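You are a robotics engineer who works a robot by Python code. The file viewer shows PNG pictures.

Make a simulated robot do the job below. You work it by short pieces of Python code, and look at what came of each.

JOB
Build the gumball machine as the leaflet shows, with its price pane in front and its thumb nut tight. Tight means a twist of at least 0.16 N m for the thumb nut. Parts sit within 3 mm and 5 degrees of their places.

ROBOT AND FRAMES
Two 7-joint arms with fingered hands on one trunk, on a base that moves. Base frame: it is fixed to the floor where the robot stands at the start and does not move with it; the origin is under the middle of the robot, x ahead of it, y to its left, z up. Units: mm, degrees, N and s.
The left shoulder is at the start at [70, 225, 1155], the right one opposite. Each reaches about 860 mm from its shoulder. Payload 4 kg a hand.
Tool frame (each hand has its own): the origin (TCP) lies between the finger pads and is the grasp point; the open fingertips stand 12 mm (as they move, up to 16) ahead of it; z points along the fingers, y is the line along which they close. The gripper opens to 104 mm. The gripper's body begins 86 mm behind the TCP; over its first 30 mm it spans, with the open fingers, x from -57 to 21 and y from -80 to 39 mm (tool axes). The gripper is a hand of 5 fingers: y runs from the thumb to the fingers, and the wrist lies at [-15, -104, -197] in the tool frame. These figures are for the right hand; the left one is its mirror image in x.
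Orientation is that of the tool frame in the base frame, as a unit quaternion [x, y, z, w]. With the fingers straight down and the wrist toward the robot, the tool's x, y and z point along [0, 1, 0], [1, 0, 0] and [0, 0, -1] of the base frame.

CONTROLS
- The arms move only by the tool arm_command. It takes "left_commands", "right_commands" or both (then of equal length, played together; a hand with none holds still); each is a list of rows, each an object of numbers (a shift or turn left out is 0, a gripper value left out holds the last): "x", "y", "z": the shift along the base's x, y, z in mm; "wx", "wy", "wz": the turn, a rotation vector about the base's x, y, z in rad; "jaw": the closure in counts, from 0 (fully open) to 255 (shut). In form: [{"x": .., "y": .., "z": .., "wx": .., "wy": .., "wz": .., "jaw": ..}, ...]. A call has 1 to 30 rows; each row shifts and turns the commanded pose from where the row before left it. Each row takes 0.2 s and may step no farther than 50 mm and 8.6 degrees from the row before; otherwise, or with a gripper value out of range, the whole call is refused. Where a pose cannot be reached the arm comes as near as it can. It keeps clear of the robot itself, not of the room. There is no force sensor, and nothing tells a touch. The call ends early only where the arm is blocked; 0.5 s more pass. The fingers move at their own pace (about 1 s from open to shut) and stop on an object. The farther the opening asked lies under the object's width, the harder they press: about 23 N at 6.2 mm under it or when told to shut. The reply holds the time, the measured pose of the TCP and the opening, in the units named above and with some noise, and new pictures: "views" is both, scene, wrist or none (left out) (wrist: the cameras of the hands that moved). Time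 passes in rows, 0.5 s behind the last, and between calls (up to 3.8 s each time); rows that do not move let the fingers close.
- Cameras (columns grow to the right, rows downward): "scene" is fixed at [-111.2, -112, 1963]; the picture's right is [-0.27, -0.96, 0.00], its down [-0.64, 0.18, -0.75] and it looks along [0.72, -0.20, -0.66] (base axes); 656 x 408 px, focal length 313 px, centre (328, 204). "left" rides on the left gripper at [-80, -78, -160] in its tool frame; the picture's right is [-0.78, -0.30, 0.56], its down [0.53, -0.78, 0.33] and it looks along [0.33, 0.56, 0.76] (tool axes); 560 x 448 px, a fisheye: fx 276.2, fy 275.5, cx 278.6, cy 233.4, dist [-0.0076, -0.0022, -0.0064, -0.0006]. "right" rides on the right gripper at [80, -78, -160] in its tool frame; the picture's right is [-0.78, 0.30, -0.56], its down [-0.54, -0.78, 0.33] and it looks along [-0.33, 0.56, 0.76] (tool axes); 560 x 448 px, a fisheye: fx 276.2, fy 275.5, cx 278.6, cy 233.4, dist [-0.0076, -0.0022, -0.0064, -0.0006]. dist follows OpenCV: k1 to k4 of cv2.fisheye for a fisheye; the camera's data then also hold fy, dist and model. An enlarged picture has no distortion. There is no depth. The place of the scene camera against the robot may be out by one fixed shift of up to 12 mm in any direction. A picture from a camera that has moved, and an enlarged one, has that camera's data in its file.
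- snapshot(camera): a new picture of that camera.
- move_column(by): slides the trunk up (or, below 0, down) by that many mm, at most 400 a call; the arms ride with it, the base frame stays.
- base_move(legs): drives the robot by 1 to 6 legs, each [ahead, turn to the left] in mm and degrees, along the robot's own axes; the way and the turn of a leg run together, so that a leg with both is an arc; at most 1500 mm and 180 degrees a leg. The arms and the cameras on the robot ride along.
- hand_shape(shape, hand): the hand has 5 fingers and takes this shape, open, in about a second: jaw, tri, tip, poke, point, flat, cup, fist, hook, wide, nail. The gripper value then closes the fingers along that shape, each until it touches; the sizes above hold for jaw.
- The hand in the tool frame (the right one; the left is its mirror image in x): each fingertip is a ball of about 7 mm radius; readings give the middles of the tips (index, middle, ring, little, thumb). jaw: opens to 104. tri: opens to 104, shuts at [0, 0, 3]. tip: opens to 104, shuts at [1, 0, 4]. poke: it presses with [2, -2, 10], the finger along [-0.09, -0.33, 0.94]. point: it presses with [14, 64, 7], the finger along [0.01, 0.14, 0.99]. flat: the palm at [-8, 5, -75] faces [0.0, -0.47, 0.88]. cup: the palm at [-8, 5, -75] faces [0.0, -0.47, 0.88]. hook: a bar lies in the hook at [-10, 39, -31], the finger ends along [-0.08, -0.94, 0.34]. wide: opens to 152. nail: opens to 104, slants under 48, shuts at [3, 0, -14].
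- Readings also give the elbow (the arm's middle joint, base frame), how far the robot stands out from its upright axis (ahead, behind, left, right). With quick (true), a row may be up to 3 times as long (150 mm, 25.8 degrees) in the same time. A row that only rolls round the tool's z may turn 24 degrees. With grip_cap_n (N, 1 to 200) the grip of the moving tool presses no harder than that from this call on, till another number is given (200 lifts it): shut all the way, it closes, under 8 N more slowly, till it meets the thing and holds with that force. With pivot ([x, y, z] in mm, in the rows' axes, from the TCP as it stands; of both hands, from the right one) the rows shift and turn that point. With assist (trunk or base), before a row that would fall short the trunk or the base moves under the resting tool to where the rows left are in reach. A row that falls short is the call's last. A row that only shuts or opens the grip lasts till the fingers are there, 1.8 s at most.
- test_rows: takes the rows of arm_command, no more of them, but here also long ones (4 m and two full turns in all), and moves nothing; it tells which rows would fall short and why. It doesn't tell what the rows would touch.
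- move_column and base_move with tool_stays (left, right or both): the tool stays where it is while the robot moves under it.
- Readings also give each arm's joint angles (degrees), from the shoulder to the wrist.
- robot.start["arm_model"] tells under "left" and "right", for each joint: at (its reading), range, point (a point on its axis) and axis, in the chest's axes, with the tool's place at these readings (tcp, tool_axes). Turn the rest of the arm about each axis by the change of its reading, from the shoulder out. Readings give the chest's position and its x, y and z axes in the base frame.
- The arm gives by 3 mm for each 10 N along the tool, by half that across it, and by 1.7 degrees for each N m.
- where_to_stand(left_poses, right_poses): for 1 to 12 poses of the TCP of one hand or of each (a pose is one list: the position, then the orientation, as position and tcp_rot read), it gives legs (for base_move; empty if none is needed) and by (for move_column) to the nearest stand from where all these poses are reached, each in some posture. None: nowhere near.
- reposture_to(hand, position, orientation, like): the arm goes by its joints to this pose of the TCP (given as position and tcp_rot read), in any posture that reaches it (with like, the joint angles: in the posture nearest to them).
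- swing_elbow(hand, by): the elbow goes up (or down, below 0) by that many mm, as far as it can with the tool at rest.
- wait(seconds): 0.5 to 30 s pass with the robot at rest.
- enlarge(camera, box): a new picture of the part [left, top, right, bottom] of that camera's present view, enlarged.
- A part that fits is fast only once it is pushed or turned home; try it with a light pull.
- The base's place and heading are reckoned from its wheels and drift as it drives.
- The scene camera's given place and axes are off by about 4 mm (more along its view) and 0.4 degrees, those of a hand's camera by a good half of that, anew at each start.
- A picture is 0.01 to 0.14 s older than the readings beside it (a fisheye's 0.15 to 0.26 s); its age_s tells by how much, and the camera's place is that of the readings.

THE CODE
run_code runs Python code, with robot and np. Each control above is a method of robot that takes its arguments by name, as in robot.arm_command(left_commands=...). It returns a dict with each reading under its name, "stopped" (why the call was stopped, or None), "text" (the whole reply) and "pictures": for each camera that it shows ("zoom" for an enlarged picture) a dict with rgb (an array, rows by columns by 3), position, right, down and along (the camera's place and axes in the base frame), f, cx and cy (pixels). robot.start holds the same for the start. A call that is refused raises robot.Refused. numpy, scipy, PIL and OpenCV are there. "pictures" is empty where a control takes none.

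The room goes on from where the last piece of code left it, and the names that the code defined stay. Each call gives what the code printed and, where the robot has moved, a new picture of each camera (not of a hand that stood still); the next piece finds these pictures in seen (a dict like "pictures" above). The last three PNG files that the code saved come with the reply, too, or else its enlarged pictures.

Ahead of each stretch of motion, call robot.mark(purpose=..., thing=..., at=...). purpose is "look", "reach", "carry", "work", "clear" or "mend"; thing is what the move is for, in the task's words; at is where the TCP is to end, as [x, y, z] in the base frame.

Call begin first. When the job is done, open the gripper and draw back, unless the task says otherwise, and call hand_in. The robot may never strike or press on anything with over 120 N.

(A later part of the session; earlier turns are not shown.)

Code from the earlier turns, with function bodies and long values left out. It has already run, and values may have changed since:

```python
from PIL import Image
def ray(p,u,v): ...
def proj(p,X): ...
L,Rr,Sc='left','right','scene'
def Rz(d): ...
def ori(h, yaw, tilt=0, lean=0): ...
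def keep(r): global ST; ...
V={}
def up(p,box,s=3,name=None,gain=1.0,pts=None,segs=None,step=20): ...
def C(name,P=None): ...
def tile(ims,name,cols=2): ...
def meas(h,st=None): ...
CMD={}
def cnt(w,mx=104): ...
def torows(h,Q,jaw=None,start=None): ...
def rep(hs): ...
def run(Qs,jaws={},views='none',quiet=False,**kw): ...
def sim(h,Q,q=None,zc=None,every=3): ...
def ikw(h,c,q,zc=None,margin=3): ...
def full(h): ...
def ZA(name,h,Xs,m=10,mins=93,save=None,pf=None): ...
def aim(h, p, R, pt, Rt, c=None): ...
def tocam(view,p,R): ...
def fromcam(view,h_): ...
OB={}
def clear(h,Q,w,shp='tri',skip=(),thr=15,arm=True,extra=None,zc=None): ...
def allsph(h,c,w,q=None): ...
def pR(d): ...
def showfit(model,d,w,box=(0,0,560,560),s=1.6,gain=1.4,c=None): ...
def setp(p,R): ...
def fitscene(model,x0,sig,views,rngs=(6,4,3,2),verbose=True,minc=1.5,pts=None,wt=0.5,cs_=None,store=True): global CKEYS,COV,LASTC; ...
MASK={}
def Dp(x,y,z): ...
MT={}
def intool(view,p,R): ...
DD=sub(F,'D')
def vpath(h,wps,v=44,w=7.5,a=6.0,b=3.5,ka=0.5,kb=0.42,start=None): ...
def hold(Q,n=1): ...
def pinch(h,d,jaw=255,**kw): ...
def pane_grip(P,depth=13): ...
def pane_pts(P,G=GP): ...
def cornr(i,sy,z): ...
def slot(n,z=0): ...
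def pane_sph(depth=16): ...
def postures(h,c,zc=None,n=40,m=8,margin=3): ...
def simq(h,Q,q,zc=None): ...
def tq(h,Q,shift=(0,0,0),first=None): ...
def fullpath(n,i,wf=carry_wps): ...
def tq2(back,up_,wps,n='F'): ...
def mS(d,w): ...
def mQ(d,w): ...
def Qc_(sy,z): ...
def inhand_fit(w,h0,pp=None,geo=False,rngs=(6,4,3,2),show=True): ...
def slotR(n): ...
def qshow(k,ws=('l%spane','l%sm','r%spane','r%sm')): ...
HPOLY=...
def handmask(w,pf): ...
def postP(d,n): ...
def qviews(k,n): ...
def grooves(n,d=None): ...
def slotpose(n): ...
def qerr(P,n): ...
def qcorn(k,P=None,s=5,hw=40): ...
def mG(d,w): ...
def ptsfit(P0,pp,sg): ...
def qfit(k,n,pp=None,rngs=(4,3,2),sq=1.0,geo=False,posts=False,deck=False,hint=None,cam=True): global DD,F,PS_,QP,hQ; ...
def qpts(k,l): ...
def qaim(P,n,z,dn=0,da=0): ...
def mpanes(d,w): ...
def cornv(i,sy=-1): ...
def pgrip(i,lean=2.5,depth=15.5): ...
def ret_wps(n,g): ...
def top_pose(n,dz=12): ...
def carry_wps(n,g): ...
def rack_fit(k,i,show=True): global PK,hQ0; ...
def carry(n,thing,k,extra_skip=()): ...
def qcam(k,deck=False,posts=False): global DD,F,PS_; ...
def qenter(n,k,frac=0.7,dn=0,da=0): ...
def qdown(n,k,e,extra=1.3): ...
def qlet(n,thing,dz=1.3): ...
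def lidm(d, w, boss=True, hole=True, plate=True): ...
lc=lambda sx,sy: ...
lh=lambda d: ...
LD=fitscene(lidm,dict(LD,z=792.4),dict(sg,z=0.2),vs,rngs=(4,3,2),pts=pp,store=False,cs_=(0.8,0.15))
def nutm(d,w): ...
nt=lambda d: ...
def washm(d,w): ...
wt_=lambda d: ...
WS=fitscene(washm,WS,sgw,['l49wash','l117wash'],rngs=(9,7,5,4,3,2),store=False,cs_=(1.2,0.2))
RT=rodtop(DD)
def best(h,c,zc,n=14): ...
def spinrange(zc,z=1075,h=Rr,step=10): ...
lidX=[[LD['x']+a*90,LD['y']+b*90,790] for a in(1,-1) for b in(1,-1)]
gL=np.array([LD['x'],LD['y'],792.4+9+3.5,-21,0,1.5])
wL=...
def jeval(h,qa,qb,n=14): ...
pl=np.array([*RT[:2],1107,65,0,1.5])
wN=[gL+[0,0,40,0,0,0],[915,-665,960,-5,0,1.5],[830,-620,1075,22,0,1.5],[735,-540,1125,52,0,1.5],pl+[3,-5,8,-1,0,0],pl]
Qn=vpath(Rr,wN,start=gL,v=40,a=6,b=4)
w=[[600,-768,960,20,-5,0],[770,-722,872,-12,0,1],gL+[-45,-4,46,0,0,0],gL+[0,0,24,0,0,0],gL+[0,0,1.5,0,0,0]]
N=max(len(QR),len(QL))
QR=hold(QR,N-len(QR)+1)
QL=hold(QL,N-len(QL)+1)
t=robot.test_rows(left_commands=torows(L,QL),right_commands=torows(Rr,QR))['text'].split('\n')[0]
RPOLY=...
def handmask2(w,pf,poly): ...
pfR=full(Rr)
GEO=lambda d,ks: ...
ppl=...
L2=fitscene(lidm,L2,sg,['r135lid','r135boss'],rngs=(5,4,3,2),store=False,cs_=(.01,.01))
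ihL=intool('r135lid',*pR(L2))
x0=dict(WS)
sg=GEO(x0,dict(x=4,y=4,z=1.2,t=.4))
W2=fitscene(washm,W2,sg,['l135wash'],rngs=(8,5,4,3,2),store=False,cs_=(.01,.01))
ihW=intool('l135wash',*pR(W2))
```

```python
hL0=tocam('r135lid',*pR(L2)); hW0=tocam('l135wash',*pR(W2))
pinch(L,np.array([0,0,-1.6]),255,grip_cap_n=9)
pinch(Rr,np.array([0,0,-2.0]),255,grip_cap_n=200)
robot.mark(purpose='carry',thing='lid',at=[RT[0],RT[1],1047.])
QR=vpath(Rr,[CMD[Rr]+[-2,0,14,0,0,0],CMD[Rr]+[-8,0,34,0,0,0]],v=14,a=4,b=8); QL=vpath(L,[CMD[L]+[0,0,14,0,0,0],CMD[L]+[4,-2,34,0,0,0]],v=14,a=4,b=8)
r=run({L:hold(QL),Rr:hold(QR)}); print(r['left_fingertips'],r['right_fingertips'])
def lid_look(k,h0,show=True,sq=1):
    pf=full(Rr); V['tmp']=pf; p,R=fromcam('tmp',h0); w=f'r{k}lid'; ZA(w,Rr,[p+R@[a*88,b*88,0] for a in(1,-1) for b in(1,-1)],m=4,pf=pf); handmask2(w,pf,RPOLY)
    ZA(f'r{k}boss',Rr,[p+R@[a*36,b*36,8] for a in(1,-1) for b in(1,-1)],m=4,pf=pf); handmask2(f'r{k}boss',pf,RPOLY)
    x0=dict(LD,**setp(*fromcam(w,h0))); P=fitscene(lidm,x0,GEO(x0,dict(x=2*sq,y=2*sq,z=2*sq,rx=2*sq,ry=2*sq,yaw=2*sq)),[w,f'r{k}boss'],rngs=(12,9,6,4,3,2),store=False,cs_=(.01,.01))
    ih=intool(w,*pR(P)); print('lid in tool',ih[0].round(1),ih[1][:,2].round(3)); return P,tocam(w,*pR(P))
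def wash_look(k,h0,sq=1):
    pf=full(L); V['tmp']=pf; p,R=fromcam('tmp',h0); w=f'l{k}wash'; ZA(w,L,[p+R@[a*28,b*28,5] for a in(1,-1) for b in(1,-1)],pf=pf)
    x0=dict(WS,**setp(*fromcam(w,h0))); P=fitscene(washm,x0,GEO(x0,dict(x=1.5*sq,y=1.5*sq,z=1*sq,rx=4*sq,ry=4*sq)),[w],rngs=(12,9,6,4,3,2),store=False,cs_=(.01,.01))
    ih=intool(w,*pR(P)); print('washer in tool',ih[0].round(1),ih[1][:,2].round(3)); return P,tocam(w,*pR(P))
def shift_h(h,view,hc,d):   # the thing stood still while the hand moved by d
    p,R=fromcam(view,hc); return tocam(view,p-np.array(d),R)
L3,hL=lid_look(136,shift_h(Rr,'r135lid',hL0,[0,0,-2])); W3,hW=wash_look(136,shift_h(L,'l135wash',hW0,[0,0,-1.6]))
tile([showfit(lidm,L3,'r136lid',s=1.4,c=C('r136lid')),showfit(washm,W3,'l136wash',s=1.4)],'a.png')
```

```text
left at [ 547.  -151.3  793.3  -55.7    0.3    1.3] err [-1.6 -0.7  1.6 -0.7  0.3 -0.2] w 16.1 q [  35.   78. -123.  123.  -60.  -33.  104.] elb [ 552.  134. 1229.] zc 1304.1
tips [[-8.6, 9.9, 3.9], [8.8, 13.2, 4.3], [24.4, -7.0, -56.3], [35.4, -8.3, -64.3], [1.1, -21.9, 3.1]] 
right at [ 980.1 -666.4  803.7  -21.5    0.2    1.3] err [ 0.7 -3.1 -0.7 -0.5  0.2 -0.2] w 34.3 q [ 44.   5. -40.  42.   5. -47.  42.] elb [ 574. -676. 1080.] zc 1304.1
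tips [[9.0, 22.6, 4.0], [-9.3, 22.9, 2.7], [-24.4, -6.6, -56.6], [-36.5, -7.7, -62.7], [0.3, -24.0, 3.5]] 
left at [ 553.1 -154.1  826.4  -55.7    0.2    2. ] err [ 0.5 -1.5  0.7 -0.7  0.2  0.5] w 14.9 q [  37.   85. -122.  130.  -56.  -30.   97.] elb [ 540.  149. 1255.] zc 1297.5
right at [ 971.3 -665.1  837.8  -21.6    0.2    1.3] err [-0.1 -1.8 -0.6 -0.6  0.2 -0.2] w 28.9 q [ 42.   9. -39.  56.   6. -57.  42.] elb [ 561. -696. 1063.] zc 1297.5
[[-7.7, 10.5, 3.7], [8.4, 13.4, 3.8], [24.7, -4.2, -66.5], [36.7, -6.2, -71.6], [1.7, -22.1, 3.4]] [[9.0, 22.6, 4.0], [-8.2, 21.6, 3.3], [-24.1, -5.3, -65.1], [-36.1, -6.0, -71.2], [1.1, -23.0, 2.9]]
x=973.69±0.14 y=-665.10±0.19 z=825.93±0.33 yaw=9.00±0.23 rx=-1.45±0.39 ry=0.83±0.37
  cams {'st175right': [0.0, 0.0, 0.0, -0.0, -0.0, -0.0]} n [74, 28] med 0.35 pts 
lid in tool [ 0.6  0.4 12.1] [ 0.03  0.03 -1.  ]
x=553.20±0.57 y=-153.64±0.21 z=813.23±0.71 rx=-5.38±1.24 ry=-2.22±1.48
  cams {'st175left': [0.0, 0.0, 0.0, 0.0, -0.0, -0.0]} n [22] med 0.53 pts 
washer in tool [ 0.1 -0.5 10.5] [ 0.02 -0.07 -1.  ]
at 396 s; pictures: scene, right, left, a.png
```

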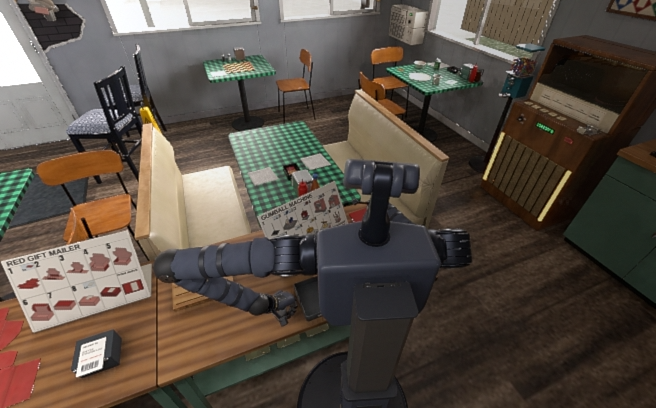

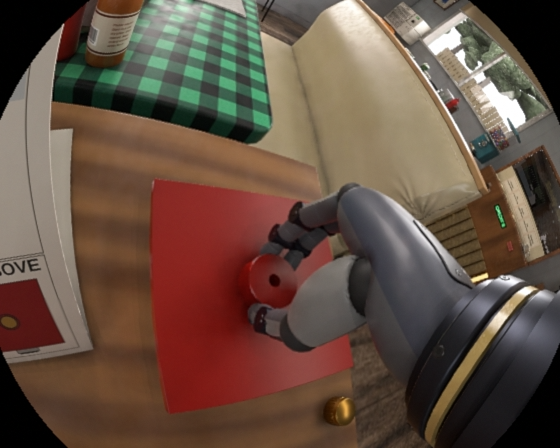

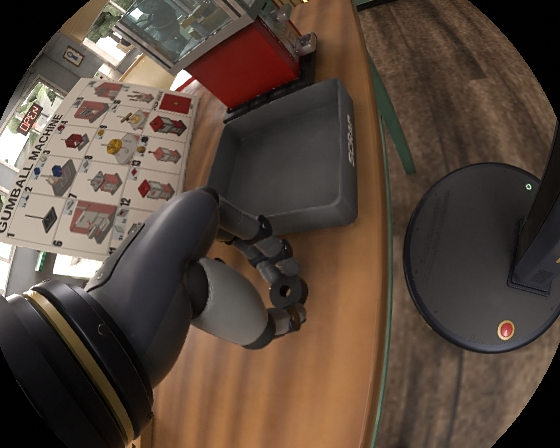

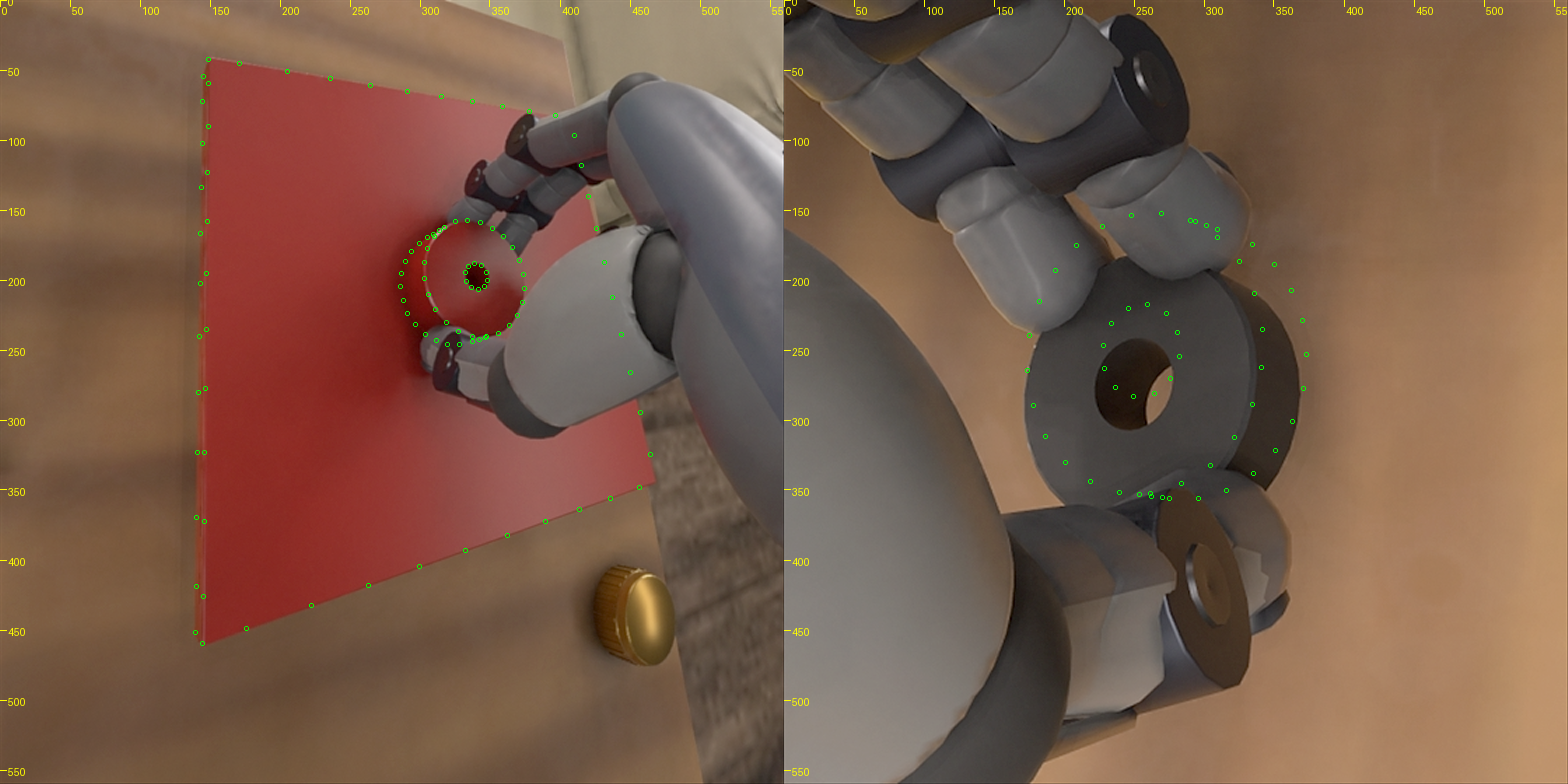

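```python
ps=full(Sc); Image.fromarray(ps['rgb']).resize((1312,816),Image.LANCZOS).save('sc.png')
tile([showfit(washm,W3,'l136wash',c=C('l136wash')), Image.fromarray(full(Rr)['rgb']).resize((896,717),Image.LANCZOS)],'a.png')
print([k for k in V if 'leaf' in k.lower()])
```

```text
[]
at 396 s; pictures: sc.png, a.png
```

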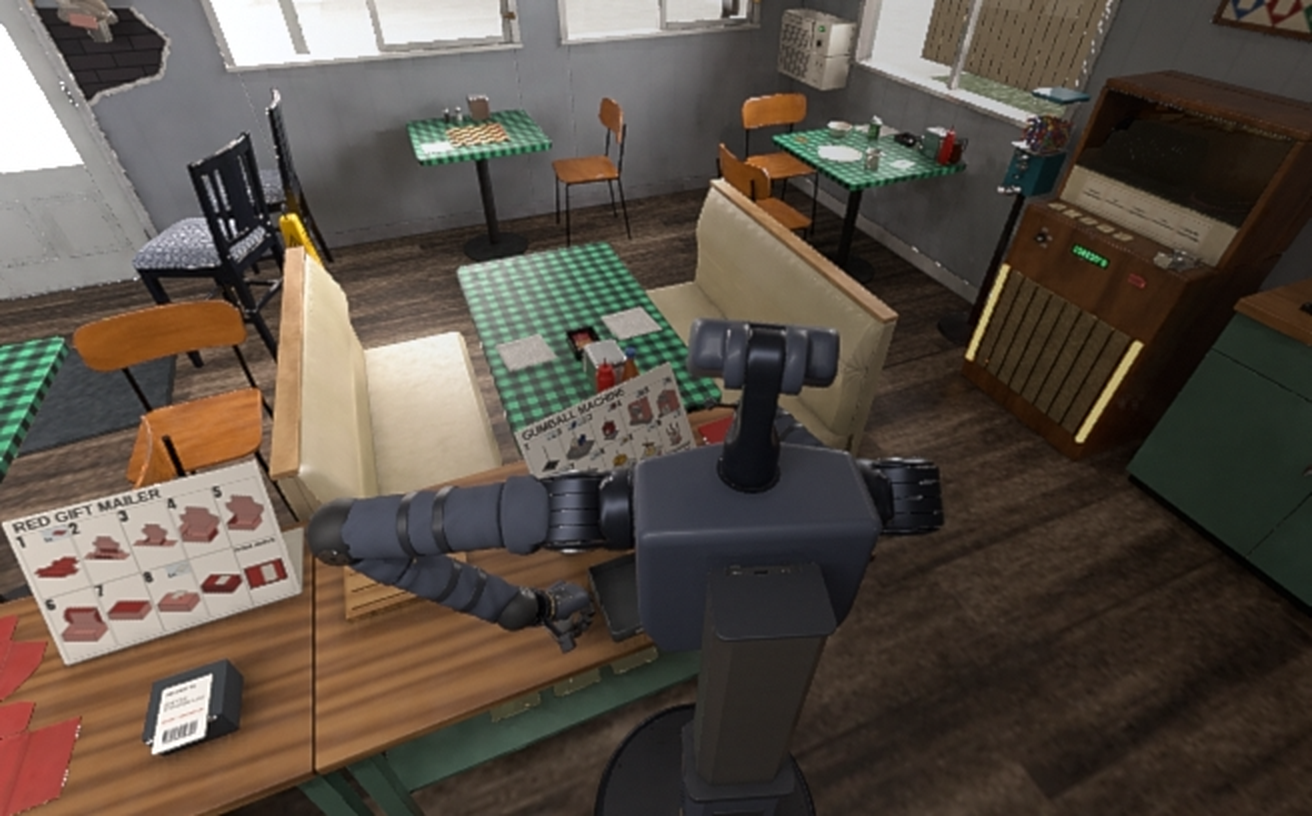

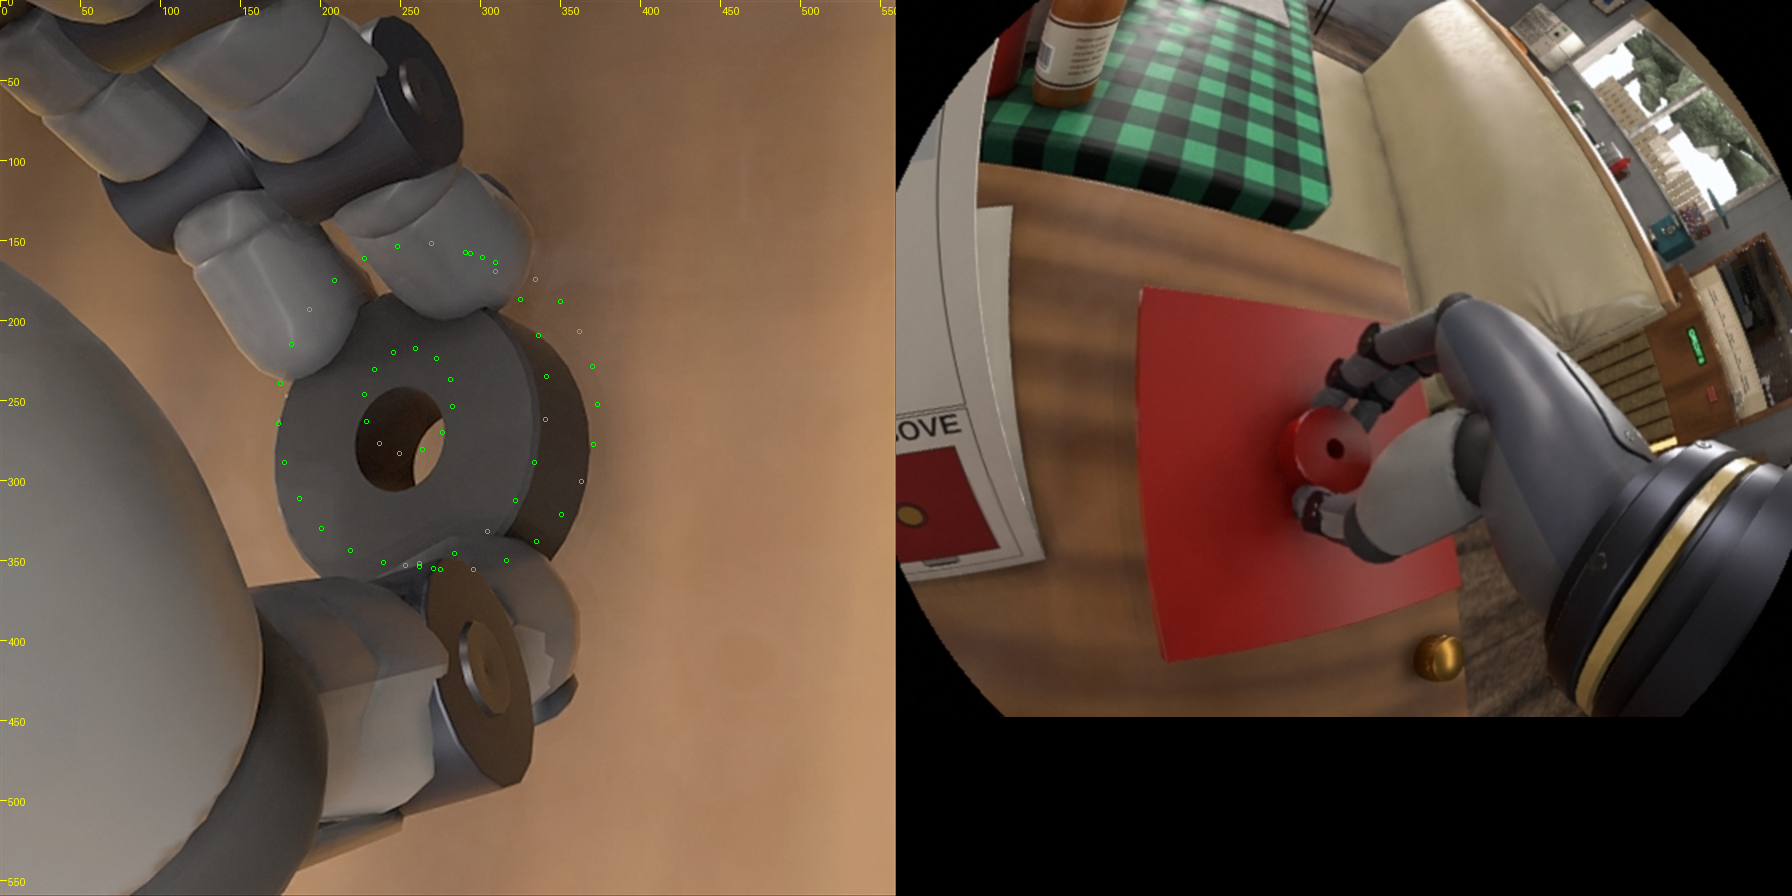

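```python
w='l136wash'
x0=dict(W3,rx=0,ry=0,x=W3['x']-2.5,y=W3['y']+3.5)
W4=fitscene(washm,x0,GEO(x0,dict(x=5,y=5,z=2,rx=5,ry=5)),[w],rngs=(0,6,4,3,2),pts=[(w,wt_,(250,274))],store=False,cs_=(.01,.01))
ih=intool(w,*pR(W4)); print('washer in tool',ih[0].round(1),ih[1][:,2].round(3)); hW=tocam(w,*pR(W4))
showfit(washm,W4,w).save('a.png')
print({k:ST[k] for k in ST if 'joint' in k or 'opening' in k or 'tips' in k})
```

```text
x=553.14±0.62 y=-148.94±0.20 z=812.55±0.86 rx=3.65±0.96 ry=1.34±1.14
  cams {'st175left': [-0.0, -0.0, -0.0, -0.0, 0.0, 0.0]} n [38] med 0.54 pts [-0.1  0. ]
washer in tool [ 2.7 -4.4 11.1] [-0.02  0.1  -0.99]
{'left_fingertips': [[-7.7, 10.5, 3.7], [8.4, 13.4, 3.8], [24.7, -4.2, -66.5], [36.7, -6.2, -71.6], [1.7, -22.1, 3.4]], 'left_joint angles': [36.9, 85.0, -121.9, 130.2, -55.5, -29.7, 97.2], 'right_fingertips': [[9.0, 22.6, 4.0], [-8.2, 21.6, 3.3], [-24.1, -5.3, -65.1], [-36.1, -6.0, -71.2], [1.1, -23.0, 2.9]], 'right_joint angles': [41.9, 9.0, -38.8, 56.0, 6.5, -56.8, 41.5], "left joints allow a turn about the tool's z of": [20.0, -110.0], "right joints allow a turn about the tool's z of": [50.0, -70.0]}
at 396 s; pictures: a.png
```

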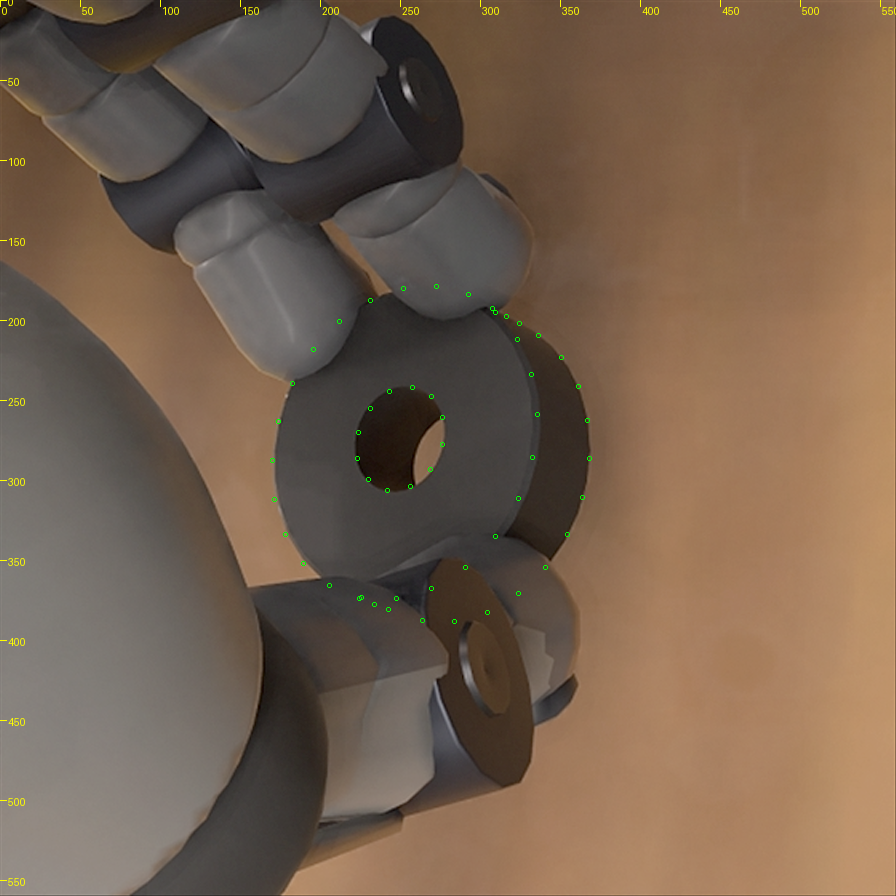

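```python
print(MT['left'], HPOLY)
pL_,RL_=pR(L3); Rtg=Rz(DD['yaw']+90)
pl=aim(Rr,pL_,RL_,np.r_[RT[:2],1095.0],Rtg); print('pl',pl.round(1))
pfL=full(L)
def camat(h,c,pf):
    R=ori(h,*c[3:]); q=dict(pf); q['position']=c[:3]+R@MT[h][0]; Rc=(R@MT[h][1]).T; q['right'],q['down'],q['along']=Rc; q.pop('_R',None); return q
lidc=np.array([np.r_[RT[:2],1083]+Rtg@[a*79.4,b*79.4,0] for a,b in[(1,1),(1,-1),(-1,1),(-1,-1)]])
for c in [(690,-300,985,-85,0,12),(690,-320,960,-85,0,30),(690,-330,945,-85,0,40),(660,-330,950,-70,0,35),(680,-320,930,-75,0,35),(700,-320,930,-80,0,35),(650,-300,930,-65,0,30)]:
    c=np.array(c,float); q=camat(L,c,pfL); print(c,q['position'].round(0),'tip',proj(q,RT).round(0),'lid',proj(q,lidc).round(0).tolist(), tq(L,vpath(L,[c])))
```

```text
(array([ -80.,  -78., -160.]), array([[-0.78,  0.53,  0.33],
       [-0.3 , -0.78,  0.56],
       [ 0.56,  0.33,  0.76]])) [(3, 285), (85, 282), (140, 222), (200, 183), (222, 186), (277, 220), (300, 253), (300, 264), (303, 285), (305, 305), (267, 337), (215, 331), (188, 326), (158, 387), (150, 440), (60, 400)]
pl [ 683.3 -486.7 1107.5   64.9    1.7    1.8]
[ 690. -300.  985.  -85.    0.   12.] [ 601. -198. 1125.] tip [215.  94.] lid [[285.0, 47.0], [145.0, 175.0], [260.0, 36.0], [172.0, 115.0]] ok
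[ 690. -320.  960.  -85.    0.   30.] [ 597. -180. 1060.] tip [234. 112.] lid [[285.0, 53.0], [153.0, 172.0], [285.0, 67.0], [200.0, 139.0]] ok
[ 690. -330.  945.  -85.    0.   40.] [ 596. -175. 1017.] tip [242. 120.] lid [[284.0, 55.0], [158.0, 168.0], [297.0, 82.0], [213.0, 151.0]] ok
[ 660. -330.  950.  -70.    0.   35.] [ 532. -211. 1036.] tip [243. 109.] lid [[267.0, 56.0], [158.0, 169.0], [306.0, 58.0], [224.0, 128.0]] ok
[ 680. -320.  930.  -75.    0.   35.] [ 562. -190. 1016.] tip [238.  91.] lid [[269.0, 29.0], [153.0, 146.0], [299.0, 48.0], [216.0, 118.0]] ok
[ 700. -320.  930.  -80.    0.   35.] [ 594. -181. 1016.] tip [242.  88.] lid [[283.0, 21.0], [156.0, 140.0], [298.0, 49.0], [214.0, 119.0]] ok
[ 650. -300.  930.  -65.    0.   30.] [ 515. -200. 1030.] tip [237.  77.] lid [[255.0, 29.0], [157.0, 136.0], [300.0, 28.0], [221.0, 96.0]] ok
at 396 s; pictures: scene
```

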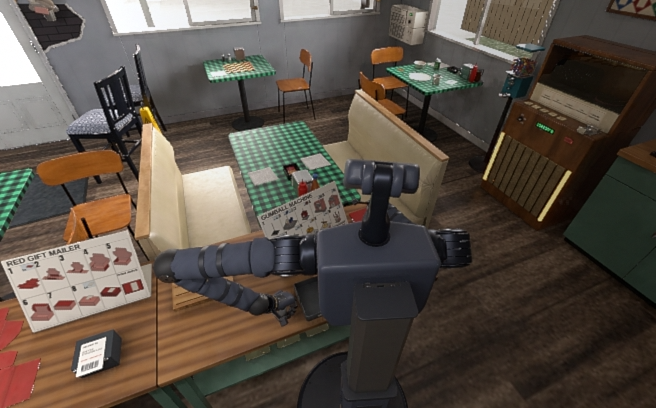

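```python
for n in ['lid','boss','washer']: OB.pop(n,None)
pl=aim(Rr,pL_,RL_,np.r_[RT[:2],1094.0],Rtg)
wN=[(925,-663,950,-8,0.3,1.5),(850,-628,1070,18,0.8,1.6),(752,-550,1126,48,1.4,1.7),(695,-498,1120,62,1.7,1.8),pl]
QR=hold(vpath(Rr,wN,v=40,w=7),1); print(len(QR),tq(Rr,QR))
ihL=intool('r136lid',pL_,RL_); ext=[np.r_[ihL[0]+ihL[1]@[a,b,-6],7] for a in np.linspace(-74,74,9) for b in np.linspace(-74,74,9)]
clear(Rr,QR,40,extra=ext,thr=40)
cW=np.array([690,-345,927,-80,0,32.])
QL=hold(vpath(L,[(585,-180,885,-60,0,8),(655,-270,922,-72,0,22),cW],v=30,w=5),1); print(len(QL),tq(L,QL))
clear(L,QL,30,thr=50)
q=sim(Rr,QR,every=3); q=sim(L,QL,every=3)
q=camat(L,cW,pfL); print(q['position'].round(0),'tip',proj(q,RT).round(0),'lid',proj(q,lidc).round(0).tolist())
A=allsph(L,cW,30);B_=allsph(Rr,pl,40); print((np.linalg.norm(A[:,None,:3]-B_[None,:,:3],axis=2)-A[:,None,3]-B_[None,:,3]).min())
```

```text
21 ok
clear: held/rod 7@19, fing/rod 28@19, thumb/rod 32@19, held/pFR 34@9, held/table 36@0
15 ok
clear: fing/tray 29@0, fing/deck 36@13, thumb/table 41@0, fing/table 42@0, fing/paneLf 42@13, fing/pFL 45@13
0 [ 969. -663.  846.  -20.    0.    2.] [ 41.  10. -39.  59.   7. -58.  41.] 0.0 0.0 [ 557. -699. 1062.]
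3 [ 946. -663.  906.  -14.    0.    2.] [ 40.  16. -38.  75.  14. -67.  34.] 0.0 0.0 [ 538. -733. 1062.]
6 [ 894. -653. 1010.    3.    1.    2.] [ 41.  26. -34.  97.  32. -80.  21.] 0.0 0.0 [ 521. -784. 1082.]
9 [ 835. -618. 1084.   23.    1.    2.] [ 44.  30. -31. 109.  50. -88.   9.] 0.0 0.0 [ 519. -808. 1103.]
12 [ 768. -564. 1124.   43.    1.    2.] [ 47.  30. -30. 119.  65. -95.   3.] 0.0 0.0 [ 528. -808. 1111.]
15 [ 704. -507. 1122.   60.    2.    2.] [ 45.  27. -33. 127.  72. -97.   0.] 0.0 0.0 [ 533. -792. 1100.]
18 [ 685. -489. 1110.   64.    2.    2.] [ 44.  26. -36. 129.  72. -96.  -1.] 0.1 0.0 [ 530. -785. 1091.]
20 [ 683. -487. 1106.   65.    2.    2.] [ 43.  26. -36. 129.  71. -96.  -2.] 0.0 0.0 [ 528. -785. 1089.]
0 [ 555. -154.  833.  -55.    0.    2.] [  37.   86. -122.  132.  -54.  -30.   96.] 0.1 0.0 [ 536.  149. 1259.]
3 [ 583. -178.  883.  -60.    0.    8.] [  42.   92. -118.  137.  -53.  -20.   92.] 0.0 0.0 [ 516.  156. 1289.]
6 [ 636. -241.  916.  -68.    0.   18.] [  49.   87. -110.  136.  -57.  -10.  100.] 0.0 0.0 [ 542.  148. 1269.]
9 [ 676. -312.  926.  -77.    0.   28.] [  49.   75. -102.  127. -108.   -7.  154.] 0.0 0.0 [ 590.  122. 1225.]
12 [ 688. -341.  927.  -80.    0.   31.] [  57.   69. -110.  123. -118.  -11.  166.] 0.0 0.0 [ 622.  101. 1218.]
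14 [ 690. -345.  927.  -80.    0.   32.] [  58.   68. -111.  123. -119.  -12.  167.] 0.1 0.0 [ 626.   98. 1217.]
[ 585. -210. 1021.] tip [219.  88.] lid [[259.0, 16.0], [127.0, 151.0], [282.0, 43.0], [193.0, 120.0]]
142.95949158442332
at 396 s; pictures: scene
```

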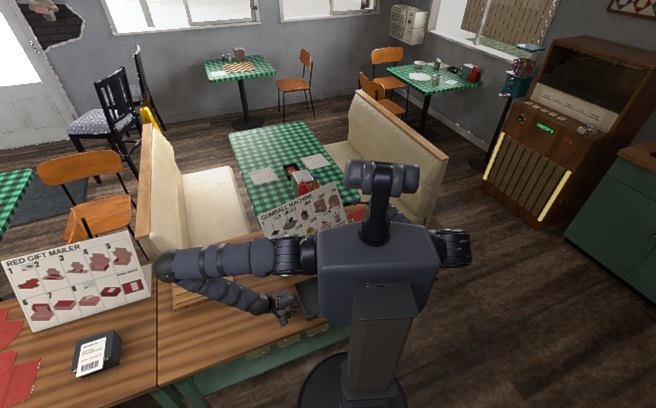

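```python
q0=np.array(ST['left_joint angles'])
def qpath(h,Q,q=None,zc=None):
    q=np.array(ST[h+'_joint angles']) if q is None else q; out=[]
    for c in Q:
        q,e,ea,el=ikw(h,c,q,zc=zc,margin=0); out.append(np.r_[q,e,ea])
    return np.array(out)
for c in [(690,-345,927,-80,0,32),(690,-345,935,-95,0,25),(680,-335,925,-60,0,25),(660,-340,925,-55,0,28),(690,-335,915,-80,0,20),(690,-335,915,-70,-15,22),(690,-335,915,-70,15,22),(690,-335,915,-85,-15,22),(690,-335,915,-85,15,22),(690,-335,925,-85,-25,22)]:
    c=np.array(c,float); Q=vpath(L,[(585,-180,885,-60,c[4]*.25,c[5]*.25),(655,-270,c[2]-5,(c[3]*.75-55*.25),c[4]*.7,c[5]*.7),c],v=30,w=5)
    J=qpath(L,Q); q=camat(L,c,pfL)
    print(c,'cam',q['position'].round(0),'tip',proj(q,RT).round(0),'lidvmin',proj(q,lidc)[:,1].min().round(),'q',J[-1,:7].round(0),'min|q6|',np.abs(J[:,5]).min().round(),'err',J[:,7].max().round(1))
for y in(-55,-70,-85):
    c=np.array([*RT[:2],1095,y,0,1.5]); J=qpath(L,vpath(L,[(650,-300,1050,y,0,1.5),c])); print(y,J[-1].round(0),np.abs(J[:,5]).min().round())
```

```text
[ 690. -345.  927.  -80.    0.   32.] cam [ 585. -210. 1021.] tip [219.  88.] lidvmin 16.0 q [  59.   68. -112.  123. -118.  -12.  166.] min|q6| 6.0 err 0.1
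[ 690. -345.  935.  -95.    0.   25.] cam [ 622. -200. 1047.] tip [185. 107.] lidvmin 31.0 q [ 57.  66. -99. 120. 134. -18. -87.] min|q6| 5.0 err 0.1
[ 680. -335.  925.  -60.    0.   25.] cam [ 542. -255. 1037.] tip [235.  47.] lidvmin -15.0 q [  47.   69. -106.  134.  -39.  -30.   90.] min|q6| 20.0 err 0.2
[ 660. -340.  925.  -55.    0.   28.] cam [ 512. -268. 1030.] tip [234.  58.] lidvmin -3.0 q [  43.   66. -110.  136.  -49.  -42.   96.] min|q6| 20.0 err 0.1
[ 690. -335.  915.  -80.    0.   20.] cam [ 589. -223. 1039.] tip [188.  60.] lidvmin -16.0 q [  63.   67. -112.  126.    8.   -6.   44.] min|q6| 6.0 err 0.2
[ 690. -335.  915.  -70.  -15.   22.] cam [ 537. -261. 1010.] tip [182.  57.] lidvmin -19.0 q [  49.   65. -108.  134.  -36.  -37.   73.] min|q6| 26.0 err 0.2
[ 690. -335.  915.  -70.   15.   22.] cam [ 609. -218. 1048.] tip [242.  42.] lidvmin -15.0 q [  64.   67. -114.  121.   13.    4.   53.] min|q6| 0.0 err 0.2
[ 690. -335.  915.  -85.  -15.   22.] cam [ 561. -223. 1010.] tip [167.  88.] lidvmin 12.0 q [  51.   68. -105.  130.  -32.  -15.   66.] min|q6| 15.0 err 0.2
[ 690. -335.  915.  -85.   15.   22.] cam [ 642. -201. 1048.] tip [207.  60.] lidvmin 0.0 q [  58.   64. -101.  113.  141.  -23.  -80.] min|q6| 4.0 err 0.2
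[ 690. -335.  925.  -85.  -25.   22.] cam [ 540. -234.  999.] tip [166. 104.] lidvmin 27.0 q [  49.   68. -108.  134.  -43.  -28.   66.] min|q6| 27.0 err 0.1
-55 [ 133.   10. -130.  134.   48.  -36.  106.    0.    0.] 20.0
-70 [ 124.   21. -125.  131.   56.  -32.   76.    0.    0.] 18.0
-85 [  33.    1.  -33.  127.   45. -111.   -5.    0.    0.] 17.0
at 396 s; pictures: none, as the robot has not moved
```

```python
zc0=ST['chest position'][2]; print(zc0)
for dz in(70,130):
    zc=zc0+dz; print('=== dz',dz)
    sR=CMD[Rr]+[0,0,dz,0,0,0]; sL=CMD[L]+[0,0,dz,0,0,0]
    wN=[(905,-655,1035,0,0.5,1.5),(830,-612,1100,24,0.9,1.6),(752,-550,1126,48,1.4,1.7),(695,-498,1120,62,1.7,1.8),pl]
    Q=vpath(Rr,wN,v=40,w=7,start=sR); J=qpath(Rr,Q,zc=zc); print('lid',len(Q),J[-1].round(0),J[:,7].max().round(1),tq(Rr,Q,shift=(0,0,-dz)))
    for c in [(690,-335,925,-85,-25,22),(690,-335,925,-80,-15,22),(690,-345,927,-80,0,32),(670,-340,928,-62,0,30),(670,-340,935,-65,-8,30)]:
        c=np.array(c,float); Q=vpath(L,[c],v=30,w=5,start=sL); J=qpath(L,Q,zc=zc); q=camat(L,c,pfL)
        print(c,'cam',q['position'].round(0),'tip',proj(q,RT).round(0),'lidvmin',proj(q,lidc)[:,1].min().round(),'q',J[-1,:7].round(0),'min|q6|',np.abs(J[:,5]).min().round(),'err',J[:,7].max().round(1))
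        for y in(-55,-70,-85):
            c2=np.array([*RT[:2],1095,y,0,1.5]); J2=qpath(L,vpath(L,[(685,-365,1060,y,0,8),c2],start=c),q=J[-1,:7],zc=zc); print('     ',y,J2[-1].round(0),np.abs(J2[:,5]).min().round())
    print(spinrange(zc,z=1075))
```

```text
1297.5
=== dz 70
lid 19 [ 35.  31. -42. 128.  65. -85.  -8.   0.   0.] 0.1 ok
[ 690. -335.  925.  -85.  -25.   22.] cam [ 540. -234.  999.] tip [166. 104.] lidvmin 27.0 q [  46.   61. -112.  121.  -61.  -30.   83.] min|q6| 30.0 err 0.1
      -55 [  86.   26. -103.  132.   39.  -68.   75.    0.    0.] 31.0
      -70 [ 100.   26. -116.  129.   44.  -46.   69.    0.    0.] 29.0
      -85 [ 117.   17. -134.  125.   39.  -19.   74.    0.    0.] 14.0
[ 690. -335.  925.  -80.  -15.   22.] cam [ 552. -235. 1020.] tip [180.  82.] lidvmin 10.0 q [  48.   62. -111.  121.  -55.  -24.   88.] min|q6| 24.0 err 0.1
      -55 [  89.   25. -106.  132.   40.  -66.   78.    0.    0.] 25.0
      -70 [ 104.   24. -120.  129.   42.  -43.   73.    0.    0.] 24.0
      -85 [ 119.   15. -136.  125.   34.  -17.   80.    0.    0.] 15.0
[ 690. -345.  927.  -80.    0.   32.] cam [ 585. -210. 1021.] tip [219.  88.] lidvmin 16.0 q [  54.   60. -116.  110. -119.  -21.  165.] min|q6| 15.0 err 0.2
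      -55 [  98.   22. -114.  132.   39.  -60.   86.    0.    0.] 9.0
      -70 [ 117.   14. -134.  129.   31.  -32.   96.    0.    0.] 6.0
      -85 [  27.   11.  -40.  125. -137.   97.  172.    0.    0.] 5.0
[ 670. -340.  928.  -62.    0.   30.] cam [ 530. -247. 1028.] tip [234.  69.] lidvmin 10.0 q [  41.   62. -110.  120.  -72.  -32.  116.] min|q6| 31.0 err 0.2
      -55 [  90.   25. -107.  132.   40.  -65.   79.    0.    0.] 32.0
      -70 [ 105.   23. -121.  129.   42.  -42.   74.    0.    0.] 28.0
      -85 [ 120.   14. -137.  125.   30.  -16.   84.    0.    0.] 14.0
[ 670. -340.  935.  -65.   -8.   30.] cam [ 518. -255. 1024.] tip [224.  80.] lidvmin 13.0 q [  41.   61. -111.  123.  -67.  -38.  104.] min|q6| 31.0 err 0.2
      -55 [  87.   26. -105.  132.   40.  -67.   77.    0.    0.] 38.0
      -70 [ 101.   25. -118.  129.   43.  -45.   70.    0.    0.] 31.0
      -85 [ 119.   15. -136.  125.   34.  -17.   80.    0.    0.] 14.0
[(390, [430, 40], [61.0, 31.0, -71.0, 106.0, -80.0, 83.0, 117.0])]
=== dz 130
lid 19 [ 31.  35. -48. 124.  61. -75. -13.   0.   0.] 0.1 ok
[ 690. -335.  925.  -85.  -25.   22.] cam [ 540. -234.  999.] tip [166. 104.] lidvmin 27.0 q [  41.   54. -113.  109.  -73.  -32.   95.] min|q6| 31.0 err 0.1
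      -55 [  75.   26. -106.  127.   29.  -66.   74.    0.    0.] 32.0
      -70 [  92.   24. -121.  125.   32.  -45.   72.    0.    0.] 28.0
      -85 [ 107.   15. -137.  121.   22.  -21.   83.    0.    0.] 15.0
[ 690. -335.  925.  -80.  -15.   22.] cam [ 552. -235. 1020.] tip [180.  82.] lidvmin 10.0 q [  41.   55. -110.  109.  -71.  -25.  103.] min|q6| 25.0 err 0.2
      -55 [  78.   25. -108.  127.   29.  -65.   76.    0.    0.] 25.0
      -70 [  95.   22. -124.  125.   30.  -43.   76.    0.    0.] 24.0
      -85 [ 108.   13. -138.  121.   19.  -21.   88.    0.    0.] 15.0
[ 690. -345.  927.  -80.    0.   32.] cam [ 585. -210. 1021.] tip [219.  88.] lidvmin 16.0 q [  50.   52. -119.   98. -120.  -29.  166.] min|q6| 20.0 err 0.2
      -55 [  80.   25. -110.  127.   29.  -64.   78.    0.    0.] 15.0
      -70 [ 104.   15. -133.  125.   23.  -38.   92.    0.    0.] 13.0
      -85 [  25.   19.  -48.  121. -138.   82.  172.    0.    0.] 4.0
[ 670. -340.  928.  -62.    0.   30.] cam [ 530. -247. 1028.] tip [234.  69.] lidvmin 10.0 q [  37.   55. -111.  108.  -82.  -35.  127.] min|q6| 31.0 err 0.2
      -55 [  78.   25. -108.  127.   29.  -65.   76.    0.    0.] 33.0
      -70 [  96.   22. -125.  125.   30.  -42.   78.    0.    0.] 26.0
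      -85 [ 110.   12. -140.  121.   13.  -20.   95.    0.    0.] 15.0
[ 670. -340.  935.  -65.   -8.   30.] cam [ 518. -255. 1024.] tip [224.  80.] lidvmin 13.0 q [  36.   54. -112.  111.  -76.  -40.  114.] min|q6| 31.0 err 0.1
      -55 [  76.   26. -106.  127.   29.  -66.   75.    0.    0.] 38.0
      -70 [  93.   23. -123.  125.   31.  -44.   75.    0.    0.] 30.0
      -85 [ 109.   13. -139.  121.   17.  -21.   90.    0.    0.] 16.0
[(390, [430, 40], [60.0, 31.0, -79.0, 102.0, -82.0, 75.0, 110.0])]
at 396 s; pictures: scene
```

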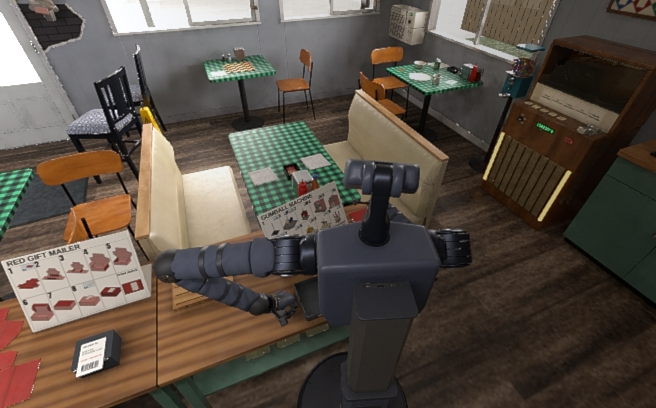

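```python
zc=zc0+115
for y in(10,30,60):
    J=qpath(Rr,vpath(Rr,[(800,-680,1050,y+20,0,1.5),(854,-776,860,y,0,1.5),(854,-776,793,y,0,1.5)],start=pl),q=np.array([31,35,-48,124,61,-75,-13.]),zc=zc); print(y,J[-1].round(0),J[:,7].max().round(1))
robot.mark(purpose='carry',thing='lid',at=[float(pl[0]),float(pl[1]),1047.0])
r=keep(robot.move_column(by=115)); print(r['stopped']); rep([L,Rr]); print(ST['chest position'])
for h in(L,Rr): print(h,meas(h).round(1)-CMD[h].round(1))
```

```text
10 [ 31.  21. -35.  36.  68. -27. -43.   0.   0.] 0.2
30 [ 44.  14. -26.   7.  89. -40. -94.   2.   0.] 2.0
60 [  42.   21.  -52.   22.  104.  -56. -105.   57.    1.] 57.2
None
left at [ 553.  -154.   940.   -55.7    0.2    2. ] err [  0.4  -1.4 114.3  -0.7   0.2   0.5] w 13.9 q [  38.   85. -123.  131.  -55.  -30.   97.] elb [ 539.  147. 1368.] zc 1409.8
right at [ 972.8 -665.3  952.1  -21.6    0.2    1.3] err [  1.4  -2.  113.7  -0.6   0.2  -0.2] w 28.9 q [ 42.   9. -39.  56.   7. -57.  42.] elb [ 560. -696. 1176.] zc 1409.8
[327.7, -370.6, 1409.8]
left [  0.4  -1.4 114.3  -0.7   0.2   0.5]
right [  1.4  -2.  113.7  -0.6   0.2  -0.2]
at 398 s; pictures: scene, right, left
```

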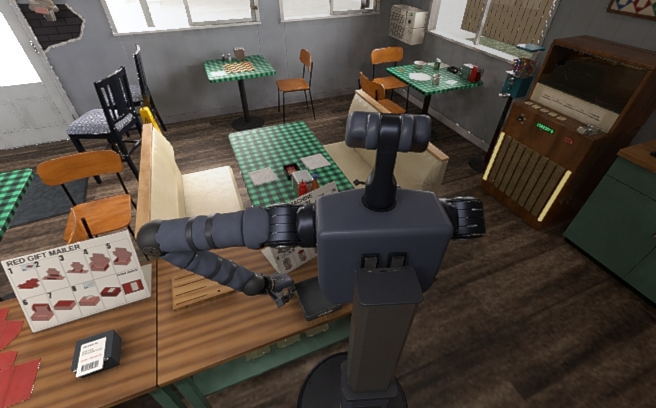

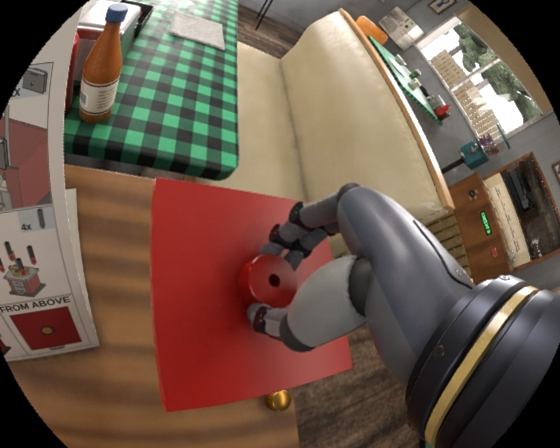

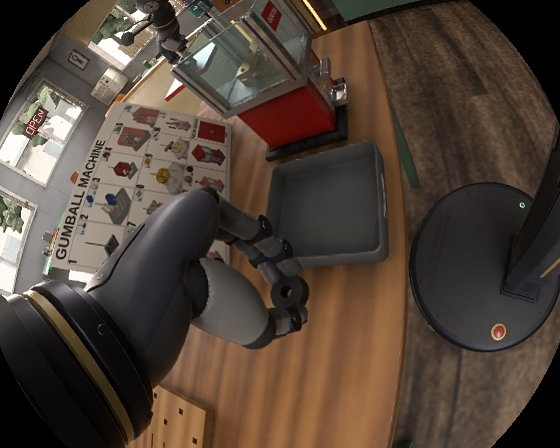

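```python
for h in(L,Rr): CMD[h]=CMD[h]+[0,0,115,0,0,0]
wN=[(905,-655,1030,0,0.5,1.5),(835,-612,1100,24,0.9,1.6),(756,-550,1128,48,1.4,1.7),(697,-498,1122,62,1.7,1.8),pl+[0,0,1,0,0,0]]
QR=hold(vpath(Rr,wN,v=40,w=7),1); cW=np.array([670,-340,935,-65,-8,30.]); QL=vpath(L,[cW],v=26,w=4)
a,b=tq(Rr,QR),tq(L,QL); print(len(QR),len(QL),a,b)
clear(Rr,QR,40,extra=ext,thr=40); clear(L,QL,30,thr=50)
if a==b=='ok':
    run({Rr:QR,L:QL},views='wrist')
```

```text
20 13 ok ok
clear: held/rod 8@18, fing/rod 29@18, thumb/rod 33@18
clear: fing/deck 44@12, fing/paneLf 47@12
right at [ 684.8 -488.2 1107.2   64.2    1.6    1.5] err [ 1.5 -1.5 -0.3 -0.7 -0.  -0.3] w 29.0 q [ 32.  34. -47. 125.  61. -78. -11.] elb [ 463. -813. 1180.] zc 1411.4
left at [ 670.5 -341.2  932.9  -65.6   -8.4   30.4] err [ 0.5 -1.2 -2.1 -0.6 -0.4  0.4] w 16.2 q [  37.   56. -111.  113.  -75.  -39.  113.] elb [ 618.   63. 1249.] zc 1411.4
at 402 s; pictures: scene, right, left
```

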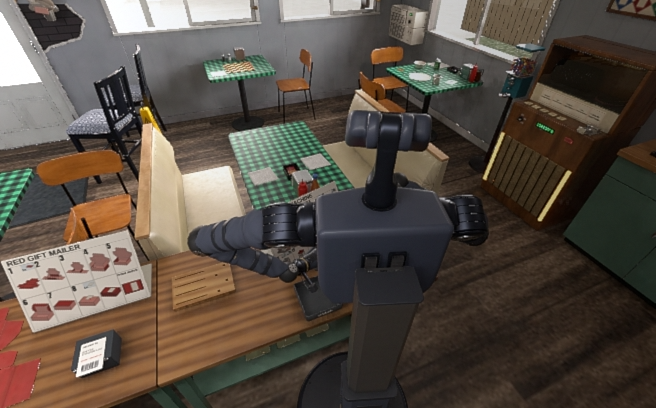

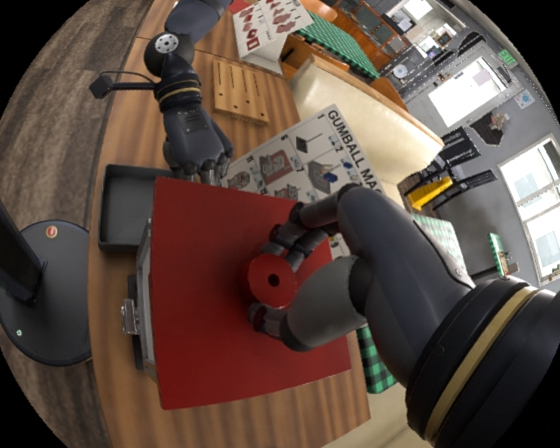

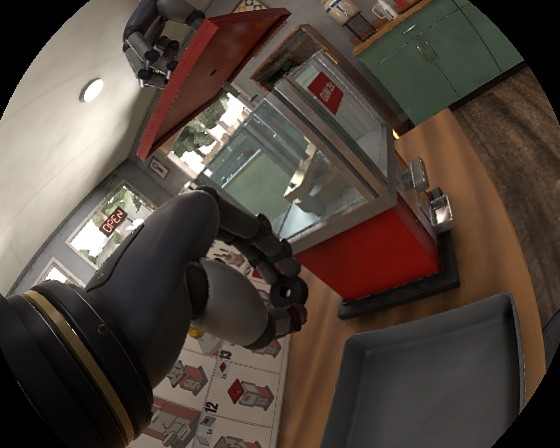

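```python
k=137
L4,hL=lid_look(k,hL)
pfl=full(L); pfr=full(Rr)
ZA(f'l{k}tip',L,[RT+[0,0,20],RT-[0,0,30]],pf=pfl)
p,R=pR(L4)
ZA(f'l{k}lid',L,[p+R@[a*86,b*86,-8] for a in(1,-1) for b in(1,-1)],m=4,pf=pfl); handmask(f'l{k}lid',pfl)
ZA(f'l{k}m',L,[Dp(a*80,b*80,z) for a in(1,-1) for b in(1,-1) for z in(0,112)] if 'Dp' in globals() else None,m=4,pf=pfl); handmask(f'l{k}m',pfl)
tile([up(V[f'l{k}tip'],(0,0,560,560),1.6,gain=1.6,step=50,pts=proj(C(f'l{k}tip'),[RT,p+R@[0,0,-6]])),showfit(lidm,L4,f'l{k}lid',c=C(f'l{k}lid'),gain=1.6),showfit(lidm,L4,f'r{k}lid'),up(V[f'l{k}m'],(0,0,560,560),1.6,gain=1.4,step=50)],'a.png')
```

```text
x=683.04±0.17 y=-486.49±0.12 z=1094.37±0.31 yaw=93.03±0.19 rx=0.06±0.37 ry=-0.11±0.41
  cams {'st177right': [0.0, 0.0, 0.0, -0.0, -0.0, 0.0]} n [76, 30] med 0.41 pts 
lid in tool [ 1.1  0.4 12.3] [ 0.03  0.03 -1.  ]
at 402 s; pictures: a.png
```

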